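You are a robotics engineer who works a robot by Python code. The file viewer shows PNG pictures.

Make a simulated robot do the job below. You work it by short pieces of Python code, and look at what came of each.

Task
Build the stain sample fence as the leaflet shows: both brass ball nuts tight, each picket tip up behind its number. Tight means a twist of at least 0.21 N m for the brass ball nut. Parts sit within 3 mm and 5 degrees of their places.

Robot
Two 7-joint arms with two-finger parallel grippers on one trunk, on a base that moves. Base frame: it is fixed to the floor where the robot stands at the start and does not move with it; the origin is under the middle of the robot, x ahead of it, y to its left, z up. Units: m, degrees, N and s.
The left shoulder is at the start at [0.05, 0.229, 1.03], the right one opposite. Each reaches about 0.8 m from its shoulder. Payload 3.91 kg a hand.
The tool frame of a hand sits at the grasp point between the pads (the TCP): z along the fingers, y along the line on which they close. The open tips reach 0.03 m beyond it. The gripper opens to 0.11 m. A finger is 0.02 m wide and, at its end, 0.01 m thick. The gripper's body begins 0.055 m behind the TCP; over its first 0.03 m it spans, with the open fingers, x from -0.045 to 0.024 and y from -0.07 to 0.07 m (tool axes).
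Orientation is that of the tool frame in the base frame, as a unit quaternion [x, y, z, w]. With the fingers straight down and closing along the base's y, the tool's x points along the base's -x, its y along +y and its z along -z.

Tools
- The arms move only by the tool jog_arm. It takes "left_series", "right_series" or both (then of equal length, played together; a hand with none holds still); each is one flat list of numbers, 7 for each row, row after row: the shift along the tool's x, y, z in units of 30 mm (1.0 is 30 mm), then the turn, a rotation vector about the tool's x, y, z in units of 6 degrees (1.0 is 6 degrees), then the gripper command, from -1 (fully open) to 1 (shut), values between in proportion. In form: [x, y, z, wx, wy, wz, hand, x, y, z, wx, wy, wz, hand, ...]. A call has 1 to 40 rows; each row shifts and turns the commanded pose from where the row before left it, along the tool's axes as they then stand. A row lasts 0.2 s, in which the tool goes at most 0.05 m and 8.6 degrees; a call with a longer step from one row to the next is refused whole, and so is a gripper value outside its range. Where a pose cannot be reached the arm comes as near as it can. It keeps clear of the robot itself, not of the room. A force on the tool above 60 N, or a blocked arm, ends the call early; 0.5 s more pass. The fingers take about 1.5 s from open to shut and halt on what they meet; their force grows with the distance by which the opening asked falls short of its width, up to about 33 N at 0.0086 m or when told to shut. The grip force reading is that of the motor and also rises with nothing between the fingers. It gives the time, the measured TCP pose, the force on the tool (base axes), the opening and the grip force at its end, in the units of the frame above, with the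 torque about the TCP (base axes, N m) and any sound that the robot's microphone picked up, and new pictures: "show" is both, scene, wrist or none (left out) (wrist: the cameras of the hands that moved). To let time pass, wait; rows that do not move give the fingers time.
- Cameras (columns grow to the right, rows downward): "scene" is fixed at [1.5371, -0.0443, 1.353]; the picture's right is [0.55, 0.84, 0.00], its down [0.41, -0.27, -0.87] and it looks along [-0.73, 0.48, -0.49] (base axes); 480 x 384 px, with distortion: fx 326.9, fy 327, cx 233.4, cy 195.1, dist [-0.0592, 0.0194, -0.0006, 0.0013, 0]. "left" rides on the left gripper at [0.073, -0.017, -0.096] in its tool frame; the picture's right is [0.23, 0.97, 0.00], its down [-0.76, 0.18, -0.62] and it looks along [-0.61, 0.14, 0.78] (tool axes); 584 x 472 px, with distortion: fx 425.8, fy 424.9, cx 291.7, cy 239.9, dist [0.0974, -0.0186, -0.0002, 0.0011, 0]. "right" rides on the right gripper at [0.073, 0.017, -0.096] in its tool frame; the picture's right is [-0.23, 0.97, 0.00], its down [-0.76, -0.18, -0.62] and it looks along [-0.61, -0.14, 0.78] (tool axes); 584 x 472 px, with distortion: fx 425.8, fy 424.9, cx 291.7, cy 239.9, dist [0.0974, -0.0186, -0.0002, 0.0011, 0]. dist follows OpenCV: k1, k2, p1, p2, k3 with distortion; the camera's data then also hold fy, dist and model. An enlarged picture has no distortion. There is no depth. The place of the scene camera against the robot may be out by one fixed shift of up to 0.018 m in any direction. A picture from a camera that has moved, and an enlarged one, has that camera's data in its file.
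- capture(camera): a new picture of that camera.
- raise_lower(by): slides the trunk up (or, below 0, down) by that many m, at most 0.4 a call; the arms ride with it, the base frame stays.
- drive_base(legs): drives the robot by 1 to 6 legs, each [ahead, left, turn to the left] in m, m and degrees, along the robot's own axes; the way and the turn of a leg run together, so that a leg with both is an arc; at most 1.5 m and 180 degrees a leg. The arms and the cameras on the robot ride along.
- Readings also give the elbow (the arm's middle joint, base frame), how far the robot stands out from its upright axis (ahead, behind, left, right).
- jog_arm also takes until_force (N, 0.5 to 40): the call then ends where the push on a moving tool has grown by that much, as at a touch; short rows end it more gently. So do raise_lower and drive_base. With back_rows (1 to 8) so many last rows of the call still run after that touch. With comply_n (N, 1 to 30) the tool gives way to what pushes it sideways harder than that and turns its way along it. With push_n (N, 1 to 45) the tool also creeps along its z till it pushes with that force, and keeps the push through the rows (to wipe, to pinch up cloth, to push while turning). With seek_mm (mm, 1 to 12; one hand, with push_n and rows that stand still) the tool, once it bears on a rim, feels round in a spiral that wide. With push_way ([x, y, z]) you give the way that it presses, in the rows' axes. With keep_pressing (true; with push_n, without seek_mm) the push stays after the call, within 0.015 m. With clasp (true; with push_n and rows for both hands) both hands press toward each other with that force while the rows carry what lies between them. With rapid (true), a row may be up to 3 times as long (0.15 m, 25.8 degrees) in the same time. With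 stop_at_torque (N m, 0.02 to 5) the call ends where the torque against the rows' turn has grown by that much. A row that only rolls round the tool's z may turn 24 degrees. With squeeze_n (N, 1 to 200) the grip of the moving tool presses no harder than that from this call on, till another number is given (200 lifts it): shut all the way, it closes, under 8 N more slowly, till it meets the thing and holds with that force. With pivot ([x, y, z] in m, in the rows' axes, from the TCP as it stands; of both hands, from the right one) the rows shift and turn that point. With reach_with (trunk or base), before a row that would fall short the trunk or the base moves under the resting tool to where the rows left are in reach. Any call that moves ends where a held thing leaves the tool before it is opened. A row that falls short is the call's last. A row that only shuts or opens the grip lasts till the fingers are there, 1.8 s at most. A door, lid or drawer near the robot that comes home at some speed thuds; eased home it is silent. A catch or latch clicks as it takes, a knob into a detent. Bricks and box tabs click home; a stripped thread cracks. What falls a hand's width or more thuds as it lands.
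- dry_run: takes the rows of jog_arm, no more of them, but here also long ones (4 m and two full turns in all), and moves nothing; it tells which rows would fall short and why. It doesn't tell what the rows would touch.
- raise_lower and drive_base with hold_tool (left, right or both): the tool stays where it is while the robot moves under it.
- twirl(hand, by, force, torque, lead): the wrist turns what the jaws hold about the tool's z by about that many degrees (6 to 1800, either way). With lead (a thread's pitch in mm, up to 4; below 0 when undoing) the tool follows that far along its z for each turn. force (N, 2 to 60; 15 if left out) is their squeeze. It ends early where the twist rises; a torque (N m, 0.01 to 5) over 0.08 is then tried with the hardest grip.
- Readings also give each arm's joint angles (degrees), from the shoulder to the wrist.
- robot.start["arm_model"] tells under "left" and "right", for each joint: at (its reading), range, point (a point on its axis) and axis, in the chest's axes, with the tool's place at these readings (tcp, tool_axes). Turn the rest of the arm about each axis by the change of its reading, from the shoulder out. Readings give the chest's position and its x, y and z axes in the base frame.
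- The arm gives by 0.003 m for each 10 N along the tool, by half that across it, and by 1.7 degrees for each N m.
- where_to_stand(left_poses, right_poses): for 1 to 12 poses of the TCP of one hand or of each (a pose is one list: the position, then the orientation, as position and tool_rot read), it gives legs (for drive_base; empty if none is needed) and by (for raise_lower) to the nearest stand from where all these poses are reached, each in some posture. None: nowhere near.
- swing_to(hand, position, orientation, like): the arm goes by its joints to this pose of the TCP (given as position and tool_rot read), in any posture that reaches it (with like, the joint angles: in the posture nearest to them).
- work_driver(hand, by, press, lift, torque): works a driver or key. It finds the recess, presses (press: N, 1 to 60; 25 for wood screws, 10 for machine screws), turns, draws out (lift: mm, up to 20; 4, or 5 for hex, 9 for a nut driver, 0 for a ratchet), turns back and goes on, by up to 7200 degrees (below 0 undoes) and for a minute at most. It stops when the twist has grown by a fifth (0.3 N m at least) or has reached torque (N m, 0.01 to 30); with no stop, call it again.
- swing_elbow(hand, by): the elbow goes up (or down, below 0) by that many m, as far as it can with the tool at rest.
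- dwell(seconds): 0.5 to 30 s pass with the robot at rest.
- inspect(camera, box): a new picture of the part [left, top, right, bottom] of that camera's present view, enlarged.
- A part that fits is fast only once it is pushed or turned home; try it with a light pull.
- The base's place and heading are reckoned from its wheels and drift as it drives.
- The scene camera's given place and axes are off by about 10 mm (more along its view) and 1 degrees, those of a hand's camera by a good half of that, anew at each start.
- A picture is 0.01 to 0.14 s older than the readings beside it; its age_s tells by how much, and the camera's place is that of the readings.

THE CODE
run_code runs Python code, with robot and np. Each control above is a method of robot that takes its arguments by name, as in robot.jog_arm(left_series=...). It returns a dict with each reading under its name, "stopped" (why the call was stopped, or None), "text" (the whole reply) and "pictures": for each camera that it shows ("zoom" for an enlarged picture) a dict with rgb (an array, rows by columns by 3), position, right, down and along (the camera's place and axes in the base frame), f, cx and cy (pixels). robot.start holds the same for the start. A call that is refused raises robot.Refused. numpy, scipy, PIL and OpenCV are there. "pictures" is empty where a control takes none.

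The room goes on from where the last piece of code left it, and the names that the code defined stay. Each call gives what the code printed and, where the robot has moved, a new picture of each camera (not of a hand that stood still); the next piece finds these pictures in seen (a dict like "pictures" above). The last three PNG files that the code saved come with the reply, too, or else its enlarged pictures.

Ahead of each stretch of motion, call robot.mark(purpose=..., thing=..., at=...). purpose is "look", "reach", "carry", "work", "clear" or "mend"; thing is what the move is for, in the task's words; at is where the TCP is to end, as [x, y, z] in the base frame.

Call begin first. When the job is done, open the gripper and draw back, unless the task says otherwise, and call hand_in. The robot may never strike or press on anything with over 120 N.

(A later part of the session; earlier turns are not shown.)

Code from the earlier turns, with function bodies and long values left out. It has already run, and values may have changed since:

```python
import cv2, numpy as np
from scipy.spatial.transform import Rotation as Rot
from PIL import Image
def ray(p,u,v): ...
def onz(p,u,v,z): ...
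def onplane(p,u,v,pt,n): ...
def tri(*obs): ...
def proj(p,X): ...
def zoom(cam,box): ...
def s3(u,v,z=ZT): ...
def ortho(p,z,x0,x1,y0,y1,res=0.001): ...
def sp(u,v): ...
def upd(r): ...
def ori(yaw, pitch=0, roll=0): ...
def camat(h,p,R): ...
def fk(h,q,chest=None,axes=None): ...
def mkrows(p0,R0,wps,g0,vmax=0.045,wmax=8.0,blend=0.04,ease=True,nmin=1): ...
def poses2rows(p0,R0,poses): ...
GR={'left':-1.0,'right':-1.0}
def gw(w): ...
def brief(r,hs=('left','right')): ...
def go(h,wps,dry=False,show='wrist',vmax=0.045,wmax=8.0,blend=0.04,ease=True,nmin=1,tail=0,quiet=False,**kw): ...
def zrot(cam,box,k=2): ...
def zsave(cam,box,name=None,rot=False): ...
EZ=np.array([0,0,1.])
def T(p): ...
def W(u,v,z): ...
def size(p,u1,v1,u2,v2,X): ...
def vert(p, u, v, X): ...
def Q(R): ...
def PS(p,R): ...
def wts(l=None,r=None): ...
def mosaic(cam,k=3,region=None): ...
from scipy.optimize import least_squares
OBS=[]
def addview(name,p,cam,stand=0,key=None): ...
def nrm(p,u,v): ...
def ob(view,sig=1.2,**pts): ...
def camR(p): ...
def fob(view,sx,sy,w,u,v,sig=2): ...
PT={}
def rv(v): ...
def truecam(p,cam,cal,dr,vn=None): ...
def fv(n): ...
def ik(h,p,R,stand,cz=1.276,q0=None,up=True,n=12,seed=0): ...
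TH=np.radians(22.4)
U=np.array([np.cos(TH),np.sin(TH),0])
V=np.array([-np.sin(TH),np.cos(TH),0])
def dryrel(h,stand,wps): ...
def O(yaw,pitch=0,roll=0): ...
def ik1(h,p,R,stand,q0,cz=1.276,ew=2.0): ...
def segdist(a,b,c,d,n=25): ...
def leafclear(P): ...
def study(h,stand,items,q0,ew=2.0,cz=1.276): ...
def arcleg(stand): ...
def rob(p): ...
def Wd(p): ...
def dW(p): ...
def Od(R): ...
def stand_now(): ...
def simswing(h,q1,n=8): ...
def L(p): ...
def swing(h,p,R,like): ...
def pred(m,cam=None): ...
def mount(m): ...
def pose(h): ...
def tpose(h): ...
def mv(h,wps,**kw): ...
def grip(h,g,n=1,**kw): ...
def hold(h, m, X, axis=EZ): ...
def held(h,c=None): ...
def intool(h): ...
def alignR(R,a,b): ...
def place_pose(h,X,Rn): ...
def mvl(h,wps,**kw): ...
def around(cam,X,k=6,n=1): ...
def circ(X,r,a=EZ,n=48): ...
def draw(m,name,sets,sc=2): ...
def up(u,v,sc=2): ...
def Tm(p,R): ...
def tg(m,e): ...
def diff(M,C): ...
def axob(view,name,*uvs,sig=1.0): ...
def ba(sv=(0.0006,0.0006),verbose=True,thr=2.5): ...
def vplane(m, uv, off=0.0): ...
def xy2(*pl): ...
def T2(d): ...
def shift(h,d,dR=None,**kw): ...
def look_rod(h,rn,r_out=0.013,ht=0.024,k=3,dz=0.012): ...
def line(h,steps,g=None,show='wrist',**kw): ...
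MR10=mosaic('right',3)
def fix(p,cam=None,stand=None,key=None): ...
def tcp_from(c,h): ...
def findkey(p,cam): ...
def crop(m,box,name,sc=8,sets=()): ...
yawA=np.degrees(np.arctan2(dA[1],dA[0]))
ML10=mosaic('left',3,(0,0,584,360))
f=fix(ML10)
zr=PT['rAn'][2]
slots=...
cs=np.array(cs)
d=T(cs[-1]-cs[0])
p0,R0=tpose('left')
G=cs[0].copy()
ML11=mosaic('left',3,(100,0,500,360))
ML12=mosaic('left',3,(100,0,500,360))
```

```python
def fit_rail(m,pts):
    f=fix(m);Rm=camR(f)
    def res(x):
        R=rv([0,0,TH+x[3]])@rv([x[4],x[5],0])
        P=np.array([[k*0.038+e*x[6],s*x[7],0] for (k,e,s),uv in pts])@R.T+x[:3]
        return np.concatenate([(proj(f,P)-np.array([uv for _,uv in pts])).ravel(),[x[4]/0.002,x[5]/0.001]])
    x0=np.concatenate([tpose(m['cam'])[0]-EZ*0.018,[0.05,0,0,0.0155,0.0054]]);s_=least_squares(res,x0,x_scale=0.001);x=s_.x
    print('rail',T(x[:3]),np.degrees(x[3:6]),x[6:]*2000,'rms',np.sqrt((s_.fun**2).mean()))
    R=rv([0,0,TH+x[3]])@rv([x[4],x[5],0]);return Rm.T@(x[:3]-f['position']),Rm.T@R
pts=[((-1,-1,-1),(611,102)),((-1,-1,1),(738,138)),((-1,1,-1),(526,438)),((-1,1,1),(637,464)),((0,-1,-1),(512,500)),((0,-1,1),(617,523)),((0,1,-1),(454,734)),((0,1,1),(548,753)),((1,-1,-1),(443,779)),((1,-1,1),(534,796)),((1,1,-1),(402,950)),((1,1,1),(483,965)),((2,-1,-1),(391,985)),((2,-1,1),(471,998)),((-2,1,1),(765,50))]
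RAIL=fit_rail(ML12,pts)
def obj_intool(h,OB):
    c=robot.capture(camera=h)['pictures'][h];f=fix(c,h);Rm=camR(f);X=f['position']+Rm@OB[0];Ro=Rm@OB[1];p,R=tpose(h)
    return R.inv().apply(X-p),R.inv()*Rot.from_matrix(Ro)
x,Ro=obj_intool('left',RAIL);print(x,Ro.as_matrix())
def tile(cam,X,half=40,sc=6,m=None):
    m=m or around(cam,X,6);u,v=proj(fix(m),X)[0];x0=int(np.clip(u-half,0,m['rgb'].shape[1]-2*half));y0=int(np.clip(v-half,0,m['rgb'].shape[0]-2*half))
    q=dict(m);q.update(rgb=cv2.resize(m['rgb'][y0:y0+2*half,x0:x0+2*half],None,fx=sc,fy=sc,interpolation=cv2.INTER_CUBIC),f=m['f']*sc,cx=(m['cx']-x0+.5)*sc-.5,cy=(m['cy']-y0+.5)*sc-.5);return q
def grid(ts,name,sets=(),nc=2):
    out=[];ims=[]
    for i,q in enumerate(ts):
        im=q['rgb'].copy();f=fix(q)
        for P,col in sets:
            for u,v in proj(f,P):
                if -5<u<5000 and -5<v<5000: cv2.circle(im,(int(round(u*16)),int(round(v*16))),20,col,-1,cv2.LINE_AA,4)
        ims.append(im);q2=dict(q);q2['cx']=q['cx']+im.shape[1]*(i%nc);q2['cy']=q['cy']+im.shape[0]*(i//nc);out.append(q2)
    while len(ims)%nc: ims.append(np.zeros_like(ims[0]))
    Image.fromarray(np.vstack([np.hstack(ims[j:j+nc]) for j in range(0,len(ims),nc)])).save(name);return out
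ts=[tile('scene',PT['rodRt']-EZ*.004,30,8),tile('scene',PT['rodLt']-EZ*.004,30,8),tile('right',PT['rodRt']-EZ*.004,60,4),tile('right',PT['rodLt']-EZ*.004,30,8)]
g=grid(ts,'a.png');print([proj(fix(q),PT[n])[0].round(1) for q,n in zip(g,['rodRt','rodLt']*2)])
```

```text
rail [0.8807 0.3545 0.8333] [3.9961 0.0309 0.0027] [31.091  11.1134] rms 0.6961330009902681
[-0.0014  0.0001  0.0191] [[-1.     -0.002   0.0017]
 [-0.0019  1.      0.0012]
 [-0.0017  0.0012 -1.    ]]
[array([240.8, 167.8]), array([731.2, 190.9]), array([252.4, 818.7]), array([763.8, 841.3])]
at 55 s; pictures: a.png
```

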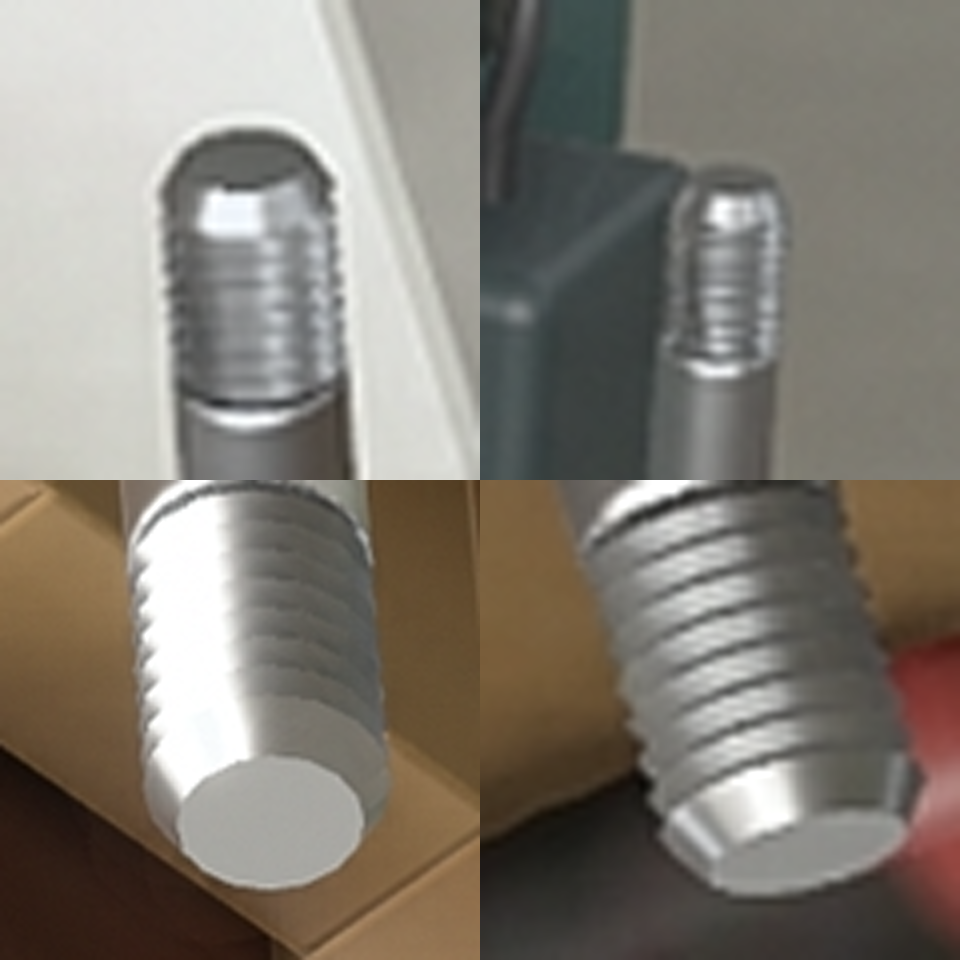

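```python
for q,n in zip(g[:2],('S11','S12')): addview(n,q,'scene',0,'s')
OBS[:]=[o for o in OBS if o[0] not in('B9','B10')]
ob('S11',sig=5,rodRt=(246,158));ob('S12',sig=5,rodLt=(736,178))
print(g[2]['position'],MR10['position'],g[2]['along'],MR10['along'])
sd=ba(sv=(0.001,0.0006))
def rail_pose(h,OB,zbot):
    x,Ro=obj_intool(h,OB);ex=PT['rodRt']-PT['rodLt'];ex[2]=0;ex/=np.linalg.norm(ex)
    Rt=Rot.from_matrix(np.stack([ex,np.cross(EZ,ex),EZ],1));X=(PT['rodRt']+PT['rodLt'])/2;X[2]=zbot+0.014
    R=Rt*Ro.inv();return X-R.apply(x),R
p,R=rail_pose('left',RAIL,PT['rodLt'][2]+0.007);p0,R0=tpose('left');print(T(p))
wp=[(p0+EZ*0.13,R0),(W(0.89,0.345,1.085),O(-3)),(W(0.95,0.20,1.09),O(-48)),(p+EZ*0.045,R),(p,R)]
mv('left',wp,dry=True,vmax=0.04,wmax=7)
```

```text
[ 0.8798 -0.0256  1.234 ] [ 0.8796 -0.0265  1.2341] [ 0.225   0.8622 -0.4539] [ 0.2259  0.8631 -0.4517]
rms 0.56 cost 77.5 ax [ 0.1  0.  -0.1  0.6  0.1]
left [ 2.7 -1.9 -1.4] [ 0.54  0.78 -0.59] | right [-2.8  2.4  4.3] [-0.51  0.02  0.56] | scene [-8.5 -6.  14.2] [-0.54  0.82  0.55] | fing [0.0095 0.0296 0.001 ] drift {0: [0.0, 0.0, 0.0], 1: [-1.5, 2.4, 1.1], 2: [-2.4, 4.3, 4.2]}
VN {}
[0.9795 0.0461 1.0356]
21 rows; every row is in reach
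at 55 s; pictures: scene
```

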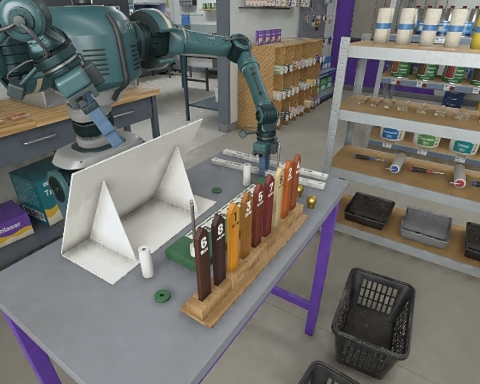

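```python
wp[-1]=(p-EZ*0.001,R)
robot.mark(purpose='carry',thing='rail',at=L(Wd(p-EZ*0.128)))
r=mvl('left',wp,vmax=0.04,wmax=7,blend=0.03)
def objnow(h,OB):
    f=fix(robot.capture(camera=h)['pictures'][h],h);Rm=camR(f);return f['position']+Rm@OB[0],Rm@OB[1]
def look_rail(h,OB,dz=0.0):
    X,Ro=objnow(h,OB);hR=X+Ro[:,0]*0.21;hL=X-Ro[:,0]*0.21
    print('model R',(T(hR-PT['rodRt'])*1000).round(1),'L',(T(hL-PT['rodLt'])*1000).round(1))
    mR=(hR+PT['rodRt']-EZ*(0.03+dz))/2;mL=(hL+PT['rodLt']-EZ*(0.03+dz))/2
    ts=[tile('scene',mR,85,4),tile('scene',mL,68,5),tile('right',mR,340//2,2,m=around('right',mR,4)),tile('right',mL,170,2)]
    return grid(ts,'a.png')
g=look_rail('left',RAIL)
```

```text
t 60.0 stopped: None
  left p [0.889, 0.4156, 1.0376] q [0.558, 0.83, 0.003, 0.002] F [0.1, -0.1, -0.3] M [0.01, 0.01, -0.01] w 0.0252 gf 32.5 
    J [92.8, 21.5, -102.8, 85.8, 93.2, -78.3, -26.2] el [0.6534, 0.5952, 1.2864]
  err [-0.3448  2.9162  2.1105] [-0.0514 -0.2878  0.1493]
model R [ 1.4  2.  22.7] L [ 0.3  3.6 21.5]
at 60 s; pictures: scene, left, a.png
```

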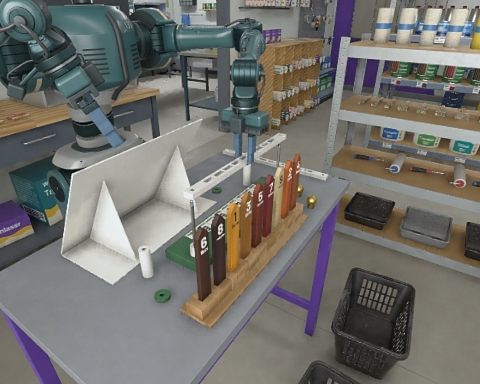

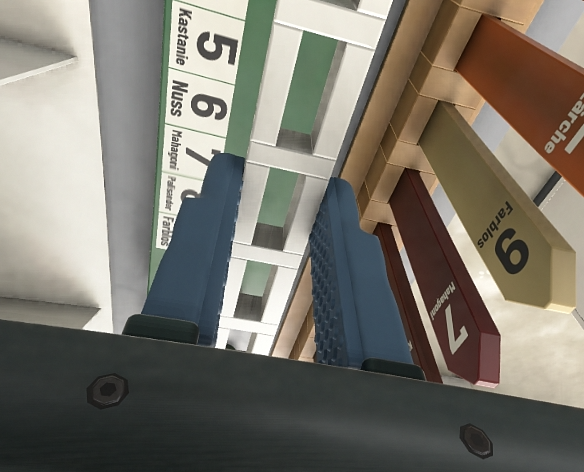

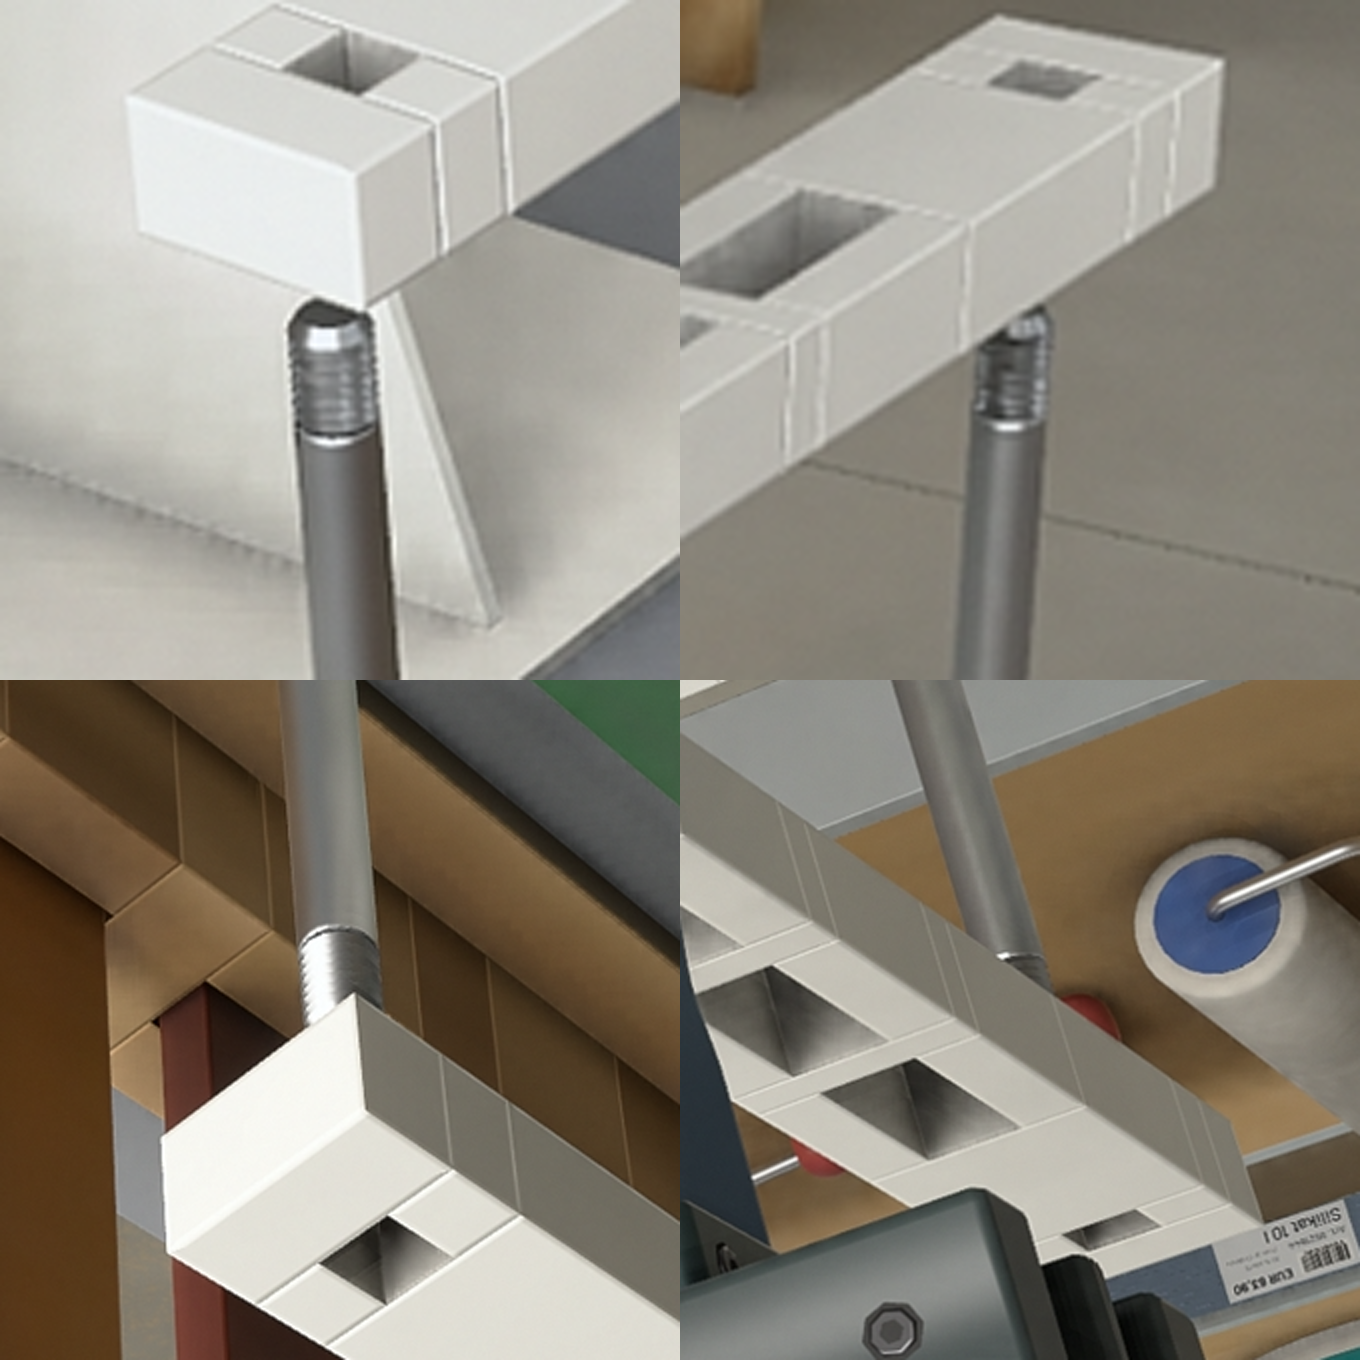

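```python
def rail_off(g,holes,rods):
    # views: scene R, scene L, right R, right L
    A_=[];b_=[]
    for i,(q,hh,rd) in enumerate(zip(g,holes,rods)):
        if hh is None: continue
        n,c=vplane(q,hh);X=PT['rodRt' if i%2==0 else 'rodLt'][:2];o=fix(q)['position'][:2];dist=np.linalg.norm(X-o)
        offs=[]
        for uv in rd:
            n2,c2=vplane(q,uv);t=np.array([-n2[1],n2[0]]);t*=np.sign(t@(X-o));Y=o+t*dist;offs.append(c-n@Y)
        n_=T2(n);print('  view',i,'lateral',np.round(np.array(offs)*1000,2),n_.round(2))
        A_.append([n_[0]*(i%2==0),n_[0]*(i%2==1),n_[1]]);b_.append(np.mean(offs))
    x,*_=np.linalg.lstsq(np.array(A_),np.array(b_),rcond=None);print('uR,uL,v (mm)',(x*1000).round(2),'res',((np.array(A_)@x-b_)*1000).round(2))
    for j,n in enumerate(('rodRt','rodLt')):
        if holes[j] is not None: print(n,'top above tip',round((vert(fix(g[j]),*holes[j],PT[n]+x[j]*U+x[2]*V)[2]-PT[n][2])*1000,1))
    return x
x=rail_off(g,[(352.2,62.2),(1045,81),(385.2,1260),(1111,1230.5)],[[(355,660),(342,450)],[(1008.5,440),(991.5,660)],[(319.5,700),(336.5,920)],[(929,690),(990.5,900)]])
```

```text
view 0 lateral [3.68 3.43] [0.75 0.66]
  view 1 lateral [1.08 1.2 ] [0.91 0.42]
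  view 2 lateral [1.93 1.99] [-0.75  0.66]
  view 3 lateral [2.2  2.34] [-0.96  0.26]
uR,uL,v (mm) [ 1.05 -0.98  4.32] res [ 0.1  -0.2   0.1  -0.19]
rodRt top above tip 24.0
rodLt top above tip 23.4
at 60 s; pictures: none, as the robot has not moved
```

```python
def rail_corr(h,x,dz,n=2,extra=(),tilt=0.0,**kw):
    p,R=tpose(h);d=-(x[0]+x[1])/2*U-x[2]*V+dz*EZ;dR=Rot.from_rotvec(EZ*(-(x[0]-x[1])/0.42)+U*tilt)
    poses=[(p+d*k/n,Rot.from_rotvec(dR.as_rotvec()*k/n)*R,GR[h]) for k in range(1,n+1)]
    for e in extra: poses.append((poses[-1][0]+EZ*e,poses[-1][1],GR[h]))
    rows=poses2rows(p,R,poses);r=upd(robot.jog_arm(**{h+'_series':L(rows.ravel())},show='none',**kw));brief(r,(h,))
    p1,_=tpose(h);print('  moved',(T(p1-p)*1000).round(1));return r
r=rail_corr('left',x,-0.0075)
g=look_rail('left',RAIL)
```

```text
t 60.7 stopped: None
  left p [0.8918, 0.4099, 1.0299] q [0.558, 0.83, 0.003, 0.002] F [-0.3, -0.2, -0.6] M [0.02, -0.01, 0.0] w 0.0252 gf 33.0 
    J [92.0, 20.5, -103.0, 85.0, 92.7, -77.8, -25.8] el [0.6596, 0.5918, 1.285]
  moved [ 0.  -4.9 -6.7]
model R [ 1.7 -2.9 16.2] L [ 0.1 -1.3 14.8]
at 61 s; pictures: scene, left, a.png
```

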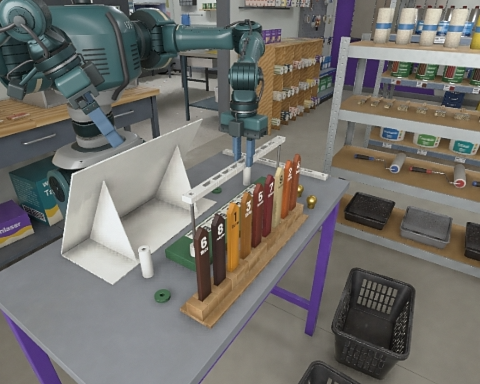

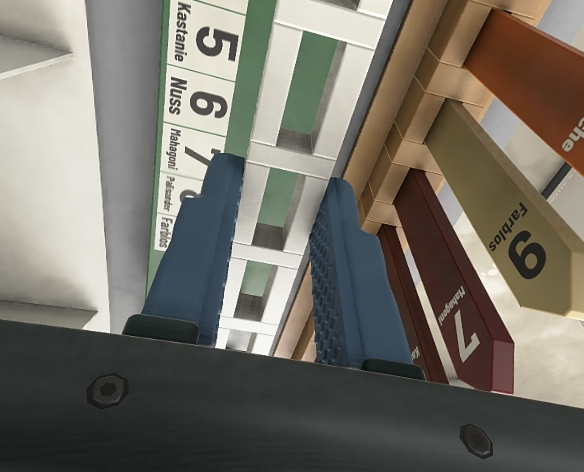

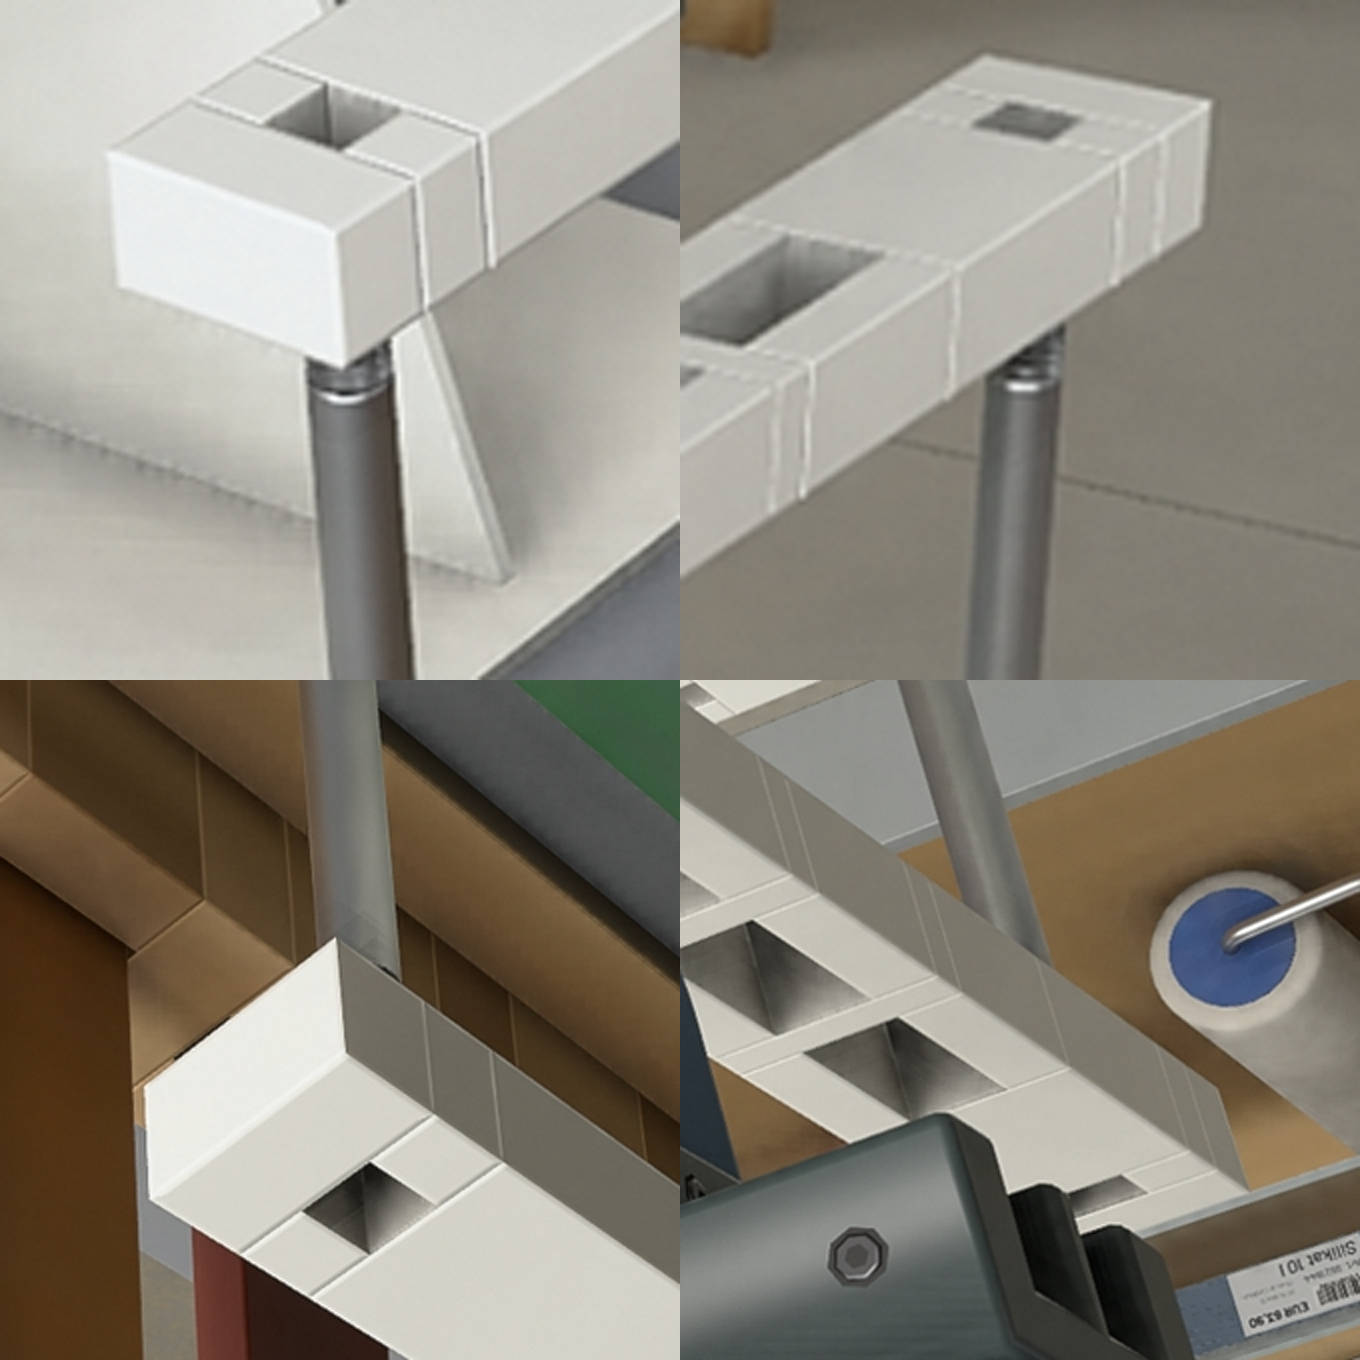

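```python
x=rail_off(g,[(332,116.2),(1028.7,121.5),(369.2,1206.7),(1096,1194.5)],[[(371.5,660),(354.5,410)],[(1022.5,400),(1004,660)],[(339.5,700),(355,900)],[(934.5,690),(990.5,880)]])
```

```text
view 0 lateral [ 0.12 -0.04] [0.74 0.67]
  view 1 lateral [-1.4  -1.42] [0.91 0.43]
  view 2 lateral [-1.01 -0.97] [-0.74  0.67]
  view 3 lateral [1.18 1.26] [-0.96  0.27]
uR,uL,v (mm) [ 0.69 -1.35 -0.64] res [ 0.05 -0.09  0.05 -0.09]
rodRt top above tip 16.3
rodLt top above tip 16.2
at 61 s; pictures: none, as the robot has not moved
```

```python
r=rail_corr('left',x,-0.001,n=1,extra=[-0.002,-0.002,-0.002,-0.002],until_force=3)
g=look_rail('left',RAIL)
```

```text
t 62.2 stopped: None
  left p [0.8919, 0.4117, 1.0192] q [0.559, 0.829, 0.002, 0.0] F [-1.8, 0.5, -0.5] M [0.03, 0.04, 0.08] w 0.0252 gf 32.8 
    J [90.9, 20.1, -103.3, 84.2, 92.0, -77.2, -26.5] el [0.6585, 0.5854, 1.2753]
  moved [  0.7   1.5 -10.3]
model R [ 0.9 -1.3  5. ] L [2.3 0.2 5.3]
at 62 s; pictures: scene, left, a.png
```

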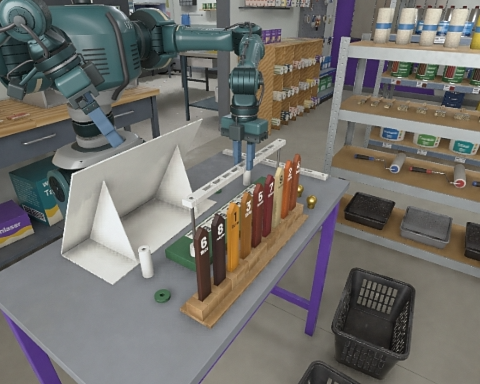

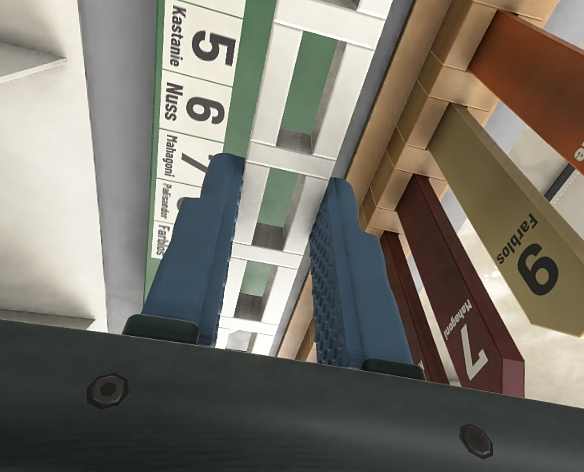

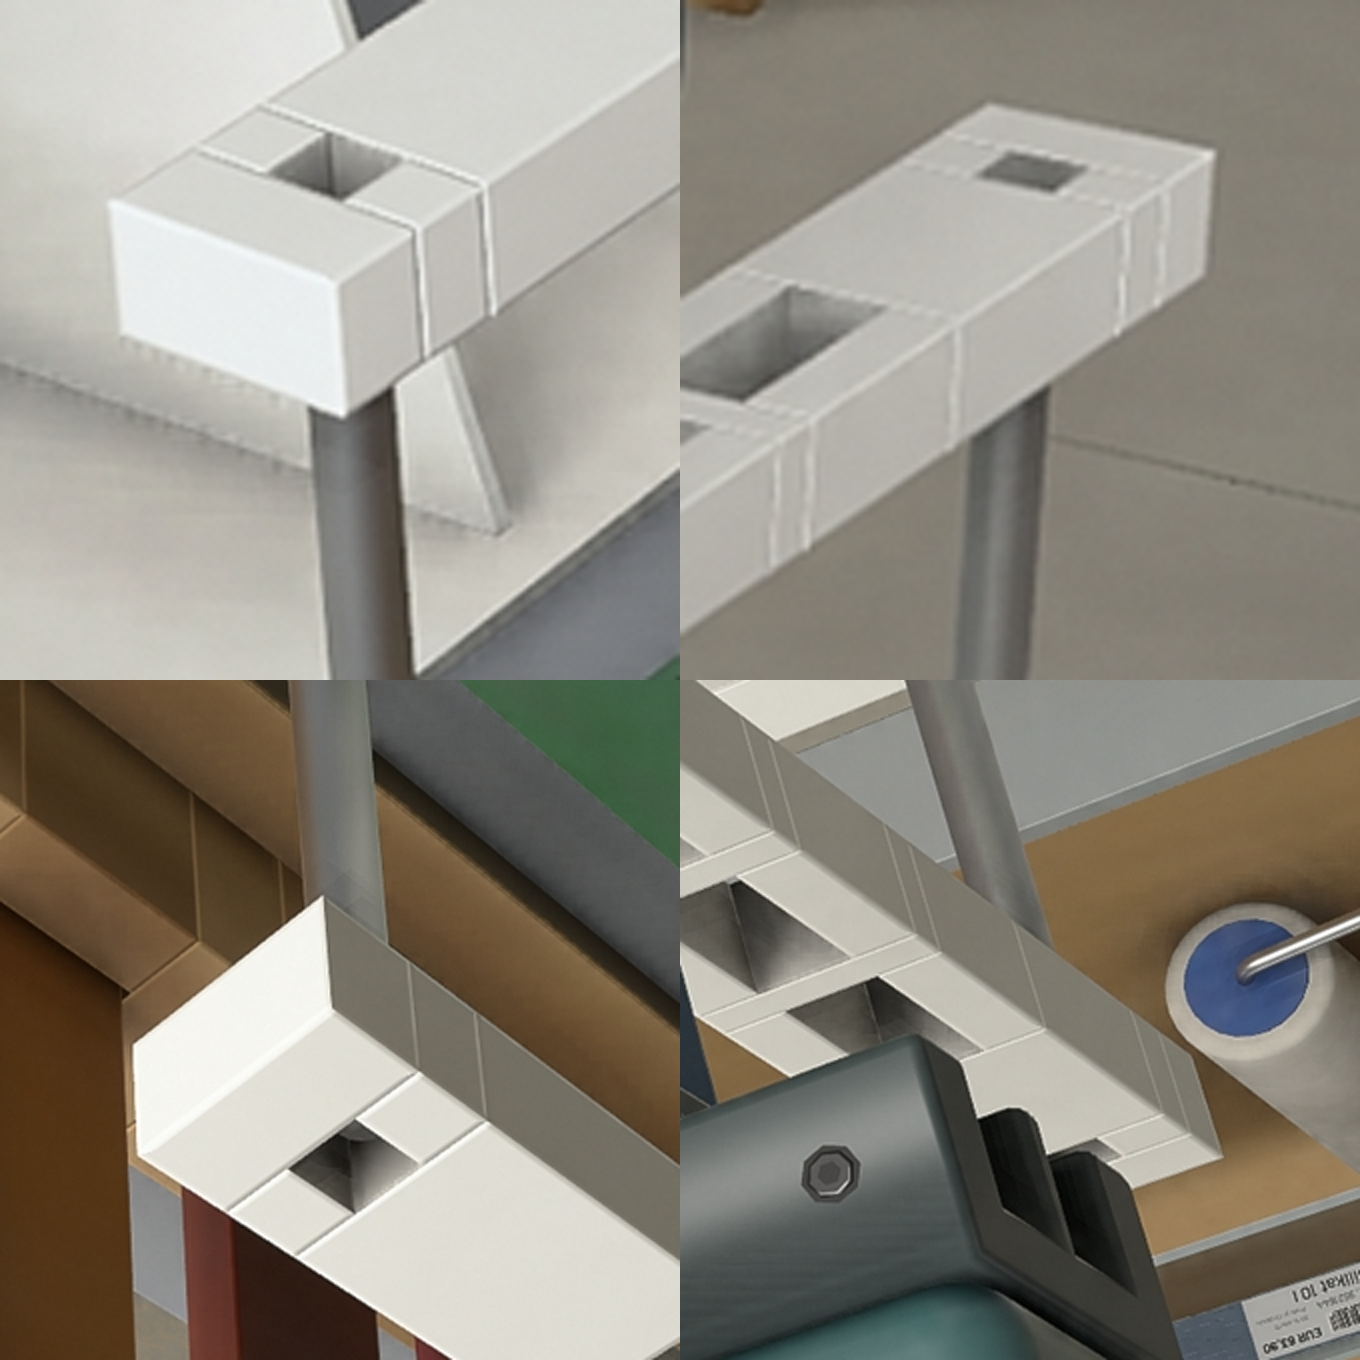

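```python
x=rail_off(g,[(334,164.5),(1033,171.5),(355.2,1164.7),(1073,1157.5)],[[(371,660),(355.5,440)],[(1007.5,450),(991.5,660)],[(329.5,700),(342,860)],[(943,690),(993,860)]])
```

```text
view 0 lateral [ 0.02 -0.07] [0.74 0.67]
  view 1 lateral [0.56 0.65] [0.91 0.42]
  view 2 lateral [-1.06 -1.04] [-0.74  0.67]
  view 3 lateral [-1.05 -0.97] [-0.96  0.27]
uR,uL,v (mm) [ 0.69  0.92 -0.74] res [ 0.04 -0.08  0.04 -0.08]
rodRt top above tip 6.3
rodLt top above tip 7.0
at 62 s; pictures: none, as the robot has not moved
```

```python
d=-0.0009*U+0.0008*V
r=line('left',[d,-EZ*0.001,-EZ*0.002,-EZ*0.002,-EZ*0.002,-EZ*0.003,-EZ*0.004,-EZ*0.005,-EZ*0.005],until_force=5,show='none')
g=look_rail('left',RAIL,dz=0.02)
```

```text
t 64.7 stopped: stopped in row 9 (left hand): the force on the tool changed by as much as was asked; the commanded pose now lies on the row's line, as far along as the tool got
  left p [0.8909, 0.4118, 1.0029] q [0.559, 0.829, 0.001, 0.001] F [0.1, -1.2, 0.3] M [0.14, 0.08, 0.03] w 0.0252 gf 32.5 
    J [88.9, 20.0, -103.7, 83.5, 90.4, -75.8, -26.6] el [0.6615, 0.5886, 1.2654]
  moved [  0.2  -0.4 -17.1] asked [ -0.9   0.8 -24. ] at [0.9812 0.0451 1.0027]
model R [  0.8  -1.8 -11.2] L [  2.7  -0.3 -12.5]
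at 65 s; pictures: scene, left, a.png
```

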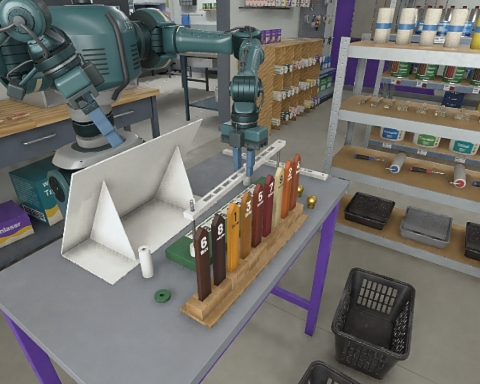

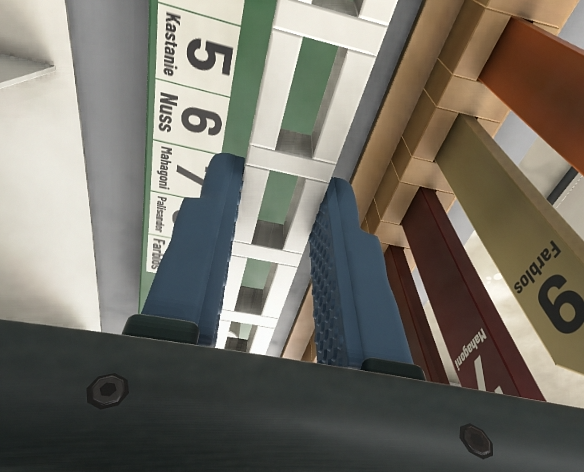

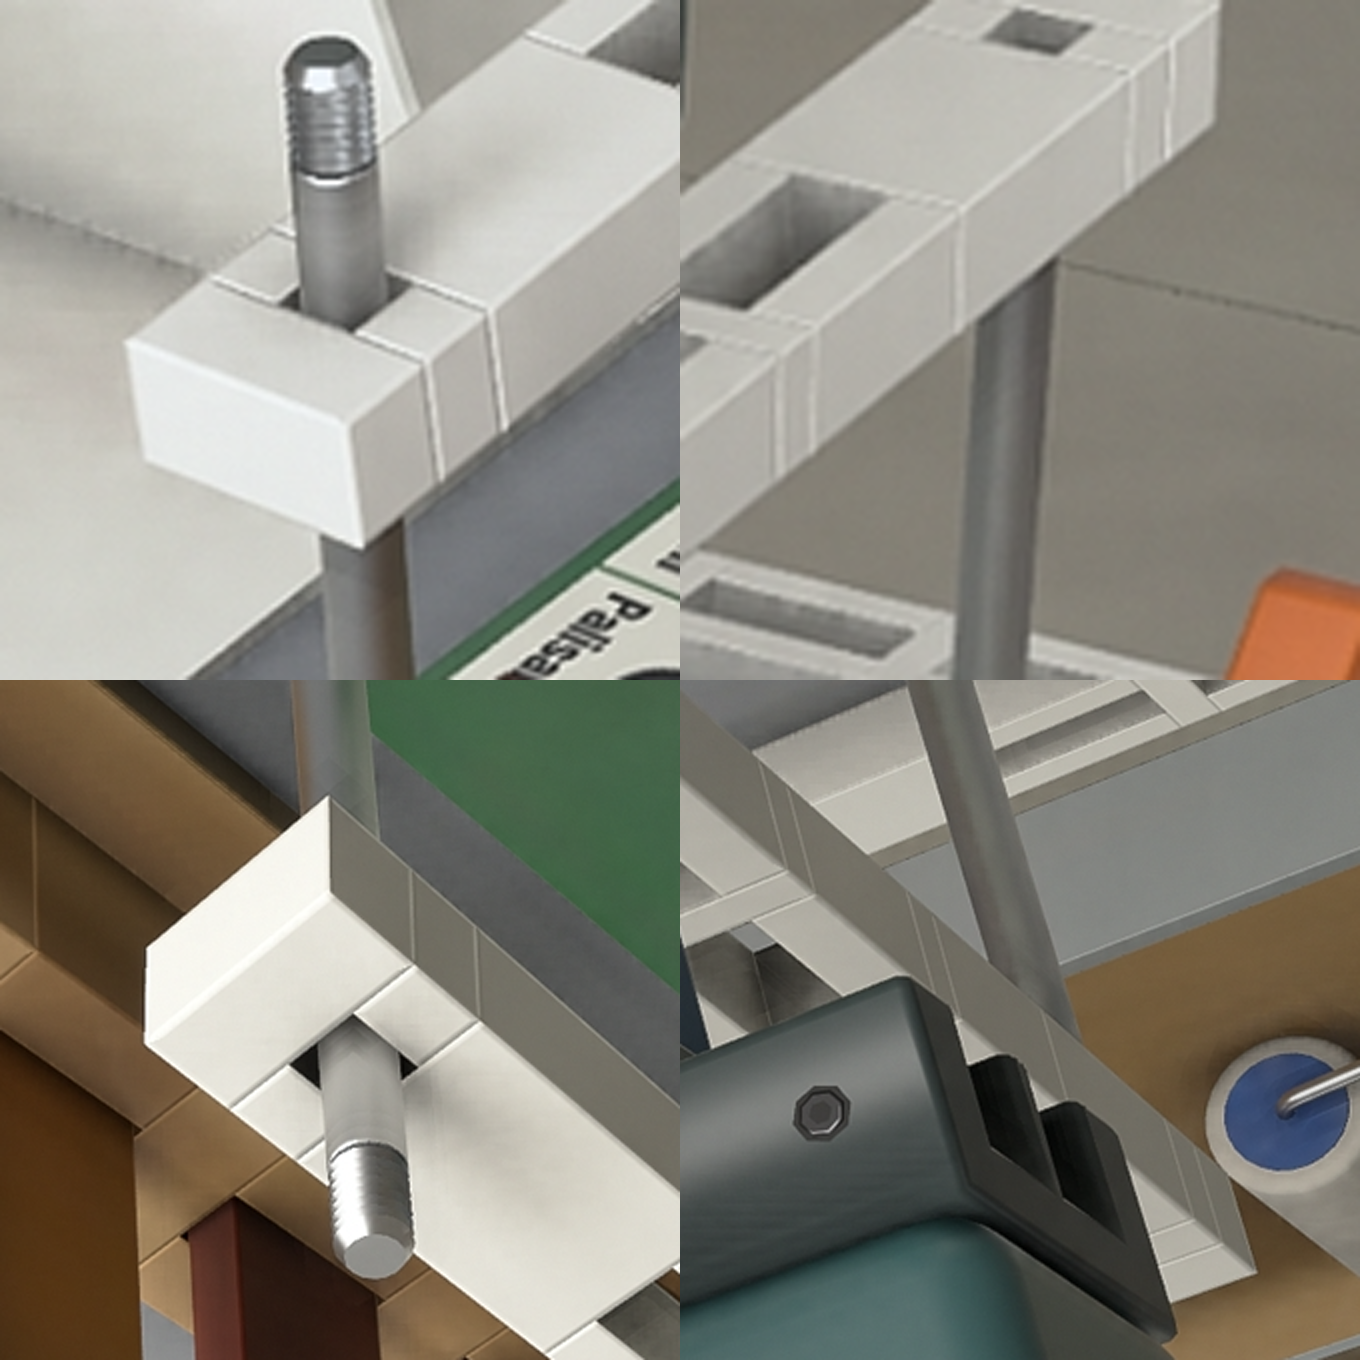

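```python
x=rail_off(g,[(345.5,296.5),(1038,31),(355,1062.5),None],[[(370,660),(338,200)],[(1013,350),(991.5,660)],[(331,700),(362,1100)],None])
print(x)
ML13=mosaic('left',3,(100,0,500,360));Image.fromarray(ML13['rgb']).save('b.png')
```

```text
view 0 lateral [0.26 0.02] [0.74 0.67]
  view 1 lateral [0.21 0.13] [0.91 0.42]
  view 2 lateral [-0.5 -0.4] [-0.74  0.67]
uR,uL,v (mm) [ 0.4   0.29 -0.23] res [-0.  0. -0.]
rodRt top above tip -25.7
rodLt top above tip 2.9
[ 0.0004  0.0003 -0.0002]
at 65 s; pictures: b.png
```

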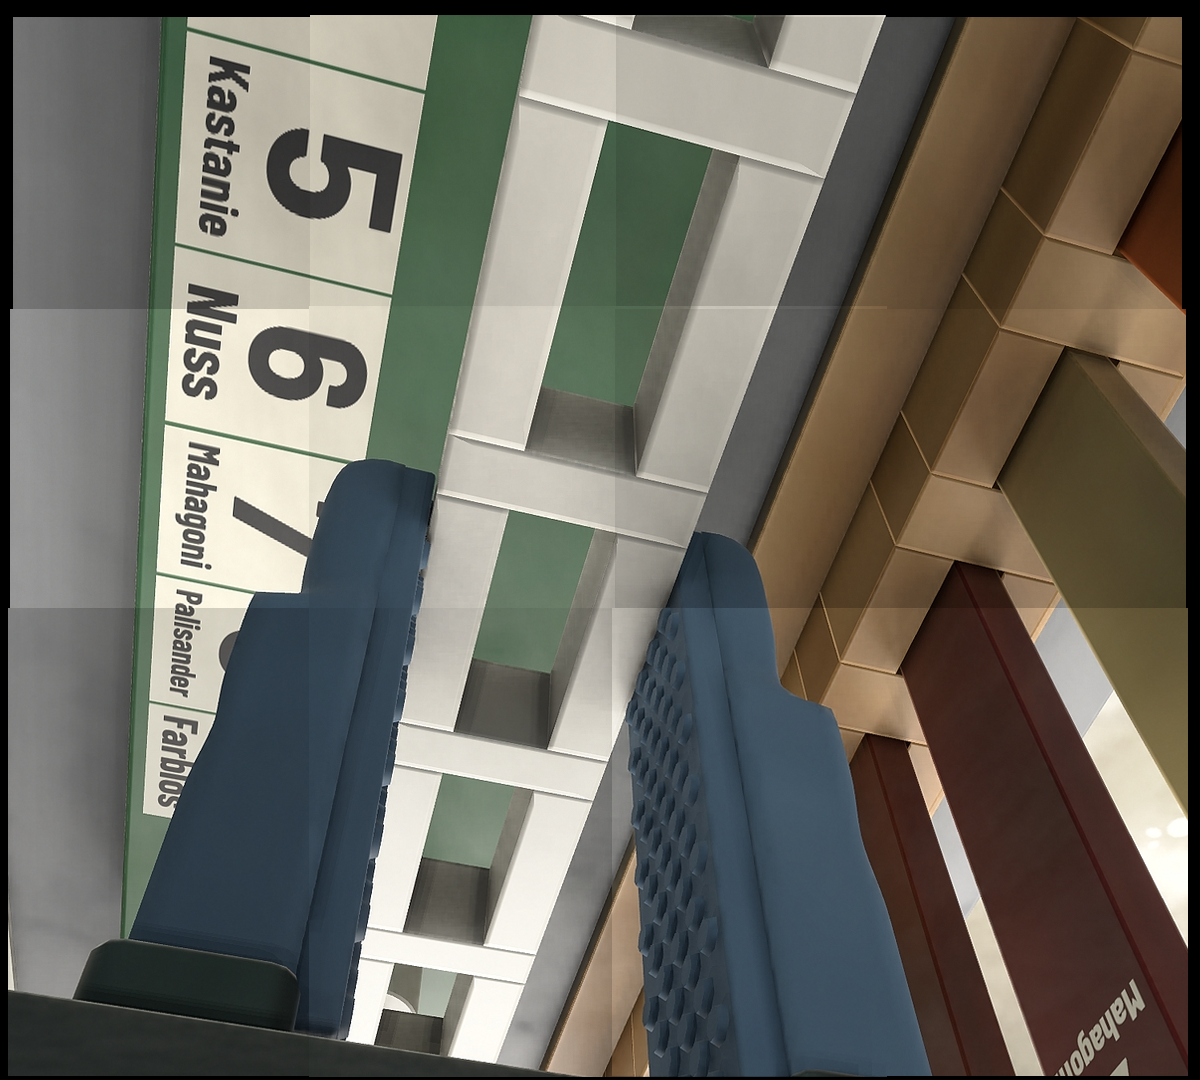

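```python
robot.mark(purpose='mend',thing='rail (left end caught on the rod)',at=L(Wd(tpose('left')[0]+EZ*0.01)))
def pivot_rows(h,c,steps,**kw):
    # steps: (shift, rotvec) per row about the riding point c, true world
    p,R=tpose(h);x=R.inv().apply(c-p);poses=[];cc=np.array(c,float);RR=R
    for d,w in steps:
        cc=cc+d;RR=Rot.from_rotvec(np.radians(w))*RR;poses.append((cc-RR.apply(x),RR,GR[h]))
    rows=poses2rows(p,R,poses);r=upd(robot.jog_arm(**{h+'_series':L(rows.ravel())},show='none',**kw));brief(r,(h,))
    p1,R1=tpose(h);print('  moved',(T(p1-p)*1000).round(1),'turned',np.degrees(T((R1*R.inv()).as_rotvec())).round(2));return r
p,R=tpose('left');c=p-EZ*0.026
n=8
r=pivot_rows('left',c,[((EZ*0.010-U*0.0004+V*0.0003)/n,(-U*3.4+EZ*0.6)/n)]*n,until_force=4)
g=look_rail('left',RAIL,dz=0.0)
```

```text
t 65.7 stopped: stopped in row 3 (left hand): the force on the tool changed by as much as was asked; the commanded pose now lies on the row's line, as far along as the tool got
  left p [0.8907, 0.4119, 1.003] q [0.56, 0.828, 0.002, 0.005] F [1.1, -1.0, 0.5] M [0.16, 0.09, 0.01] w 0.0252 gf 33.3 
    J [88.8, 20.3, -103.5, 84.0, 90.1, -75.5, -26.4] el [0.6566, 0.5879, 1.2651]
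  moved [-1.1  0.8 -0.7] turned [-0.37 -0.19  0.09]
model R [  0.1  -1.2 -10.5] L [  1.3   0.4 -14.5]
at 66 s; pictures: scene, a.png
```

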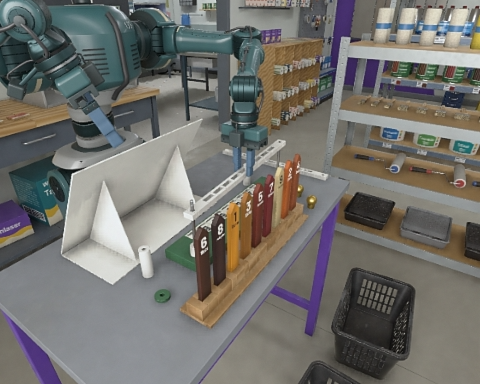

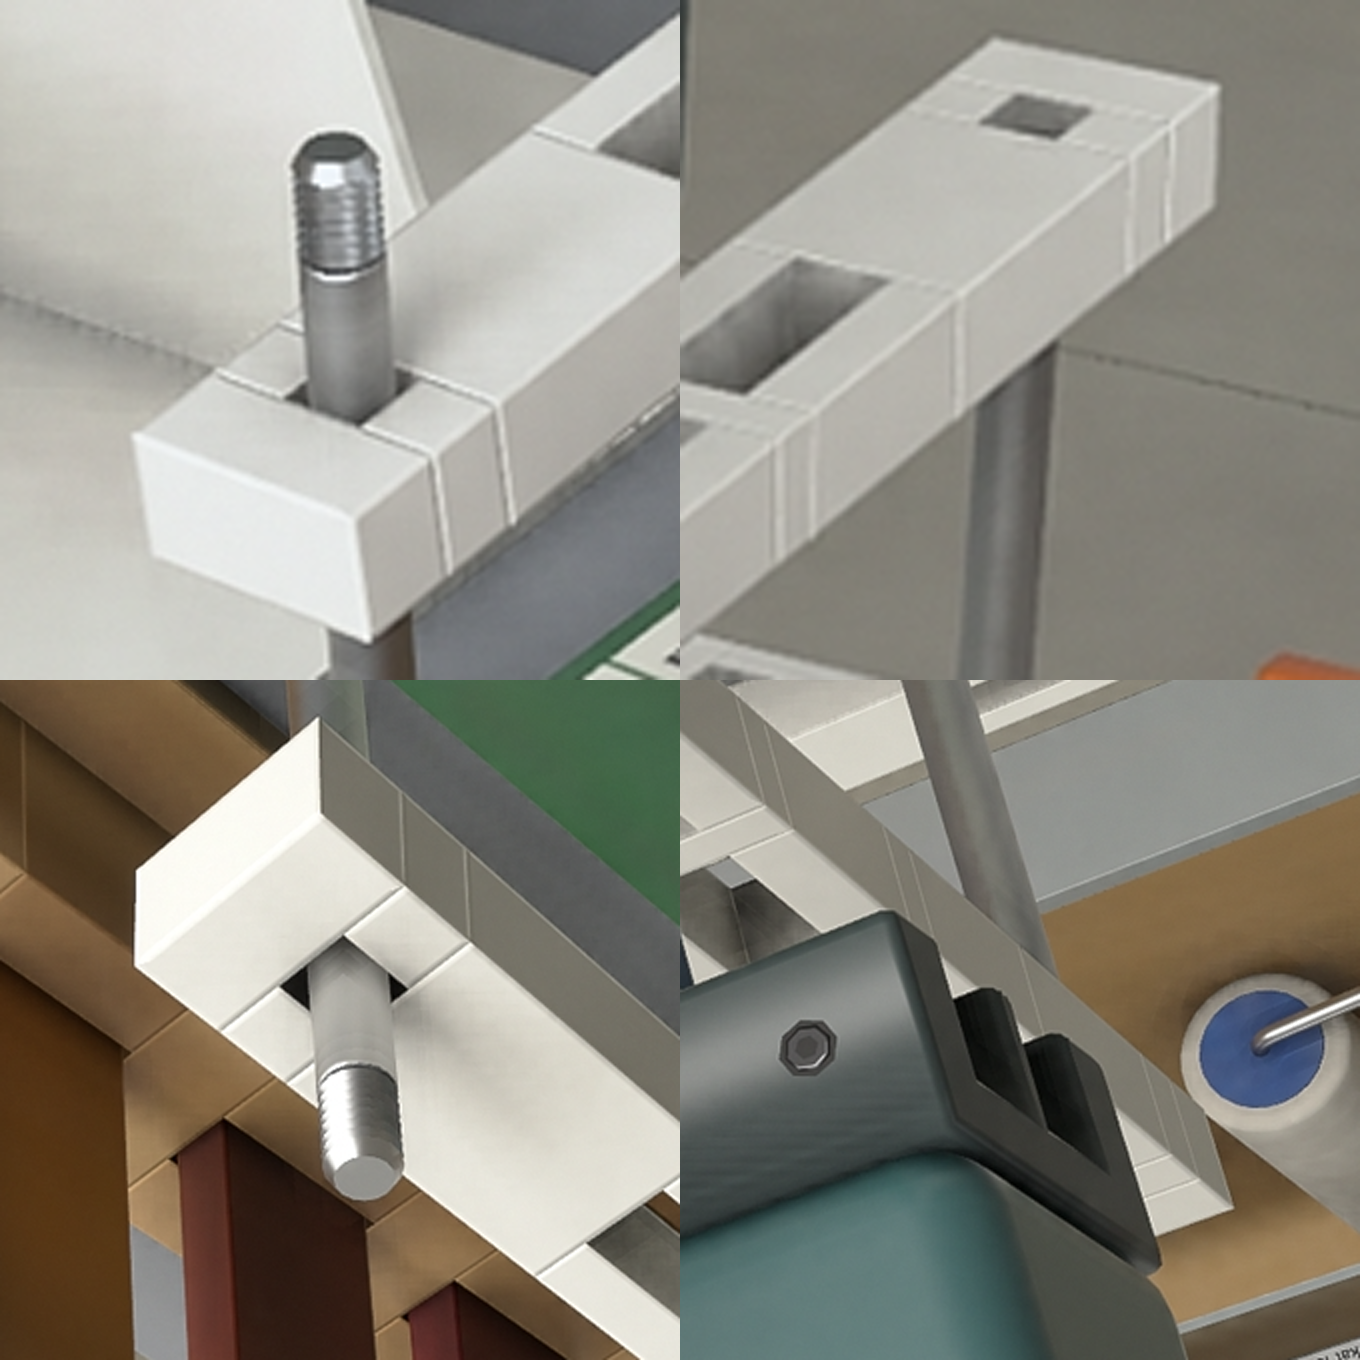

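```python
p,R=tpose('left');c=p-EZ*0.026
n=6
r=pivot_rows('left',c,[((-EZ*0.0006-U*0.0003)/n,(-U*0.5+EZ*0.6)/n)]*n,until_force=6)
g=look_rail('left',RAIL,dz=0.0)
```

```text
t 67.2 stopped: None
  left p [0.8904, 0.4121, 1.003] q [0.559, 0.829, -0.001, 0.011] F [1.9, 0.3, 0.0] M [0.16, 0.0, -0.17] w 0.0252 gf 33.4 
    J [88.6, 20.9, -103.2, 84.5, 90.1, -74.9, -26.4] el [0.6543, 0.5937, 1.2636]
  moved [0.5 0.9 0.7] turned [-0.77 -0.14  0.21]
model R [ 1.4 -0.5 -7. ] L [  1.1   0.9 -16.6]
at 67 s; pictures: scene, a.png
```

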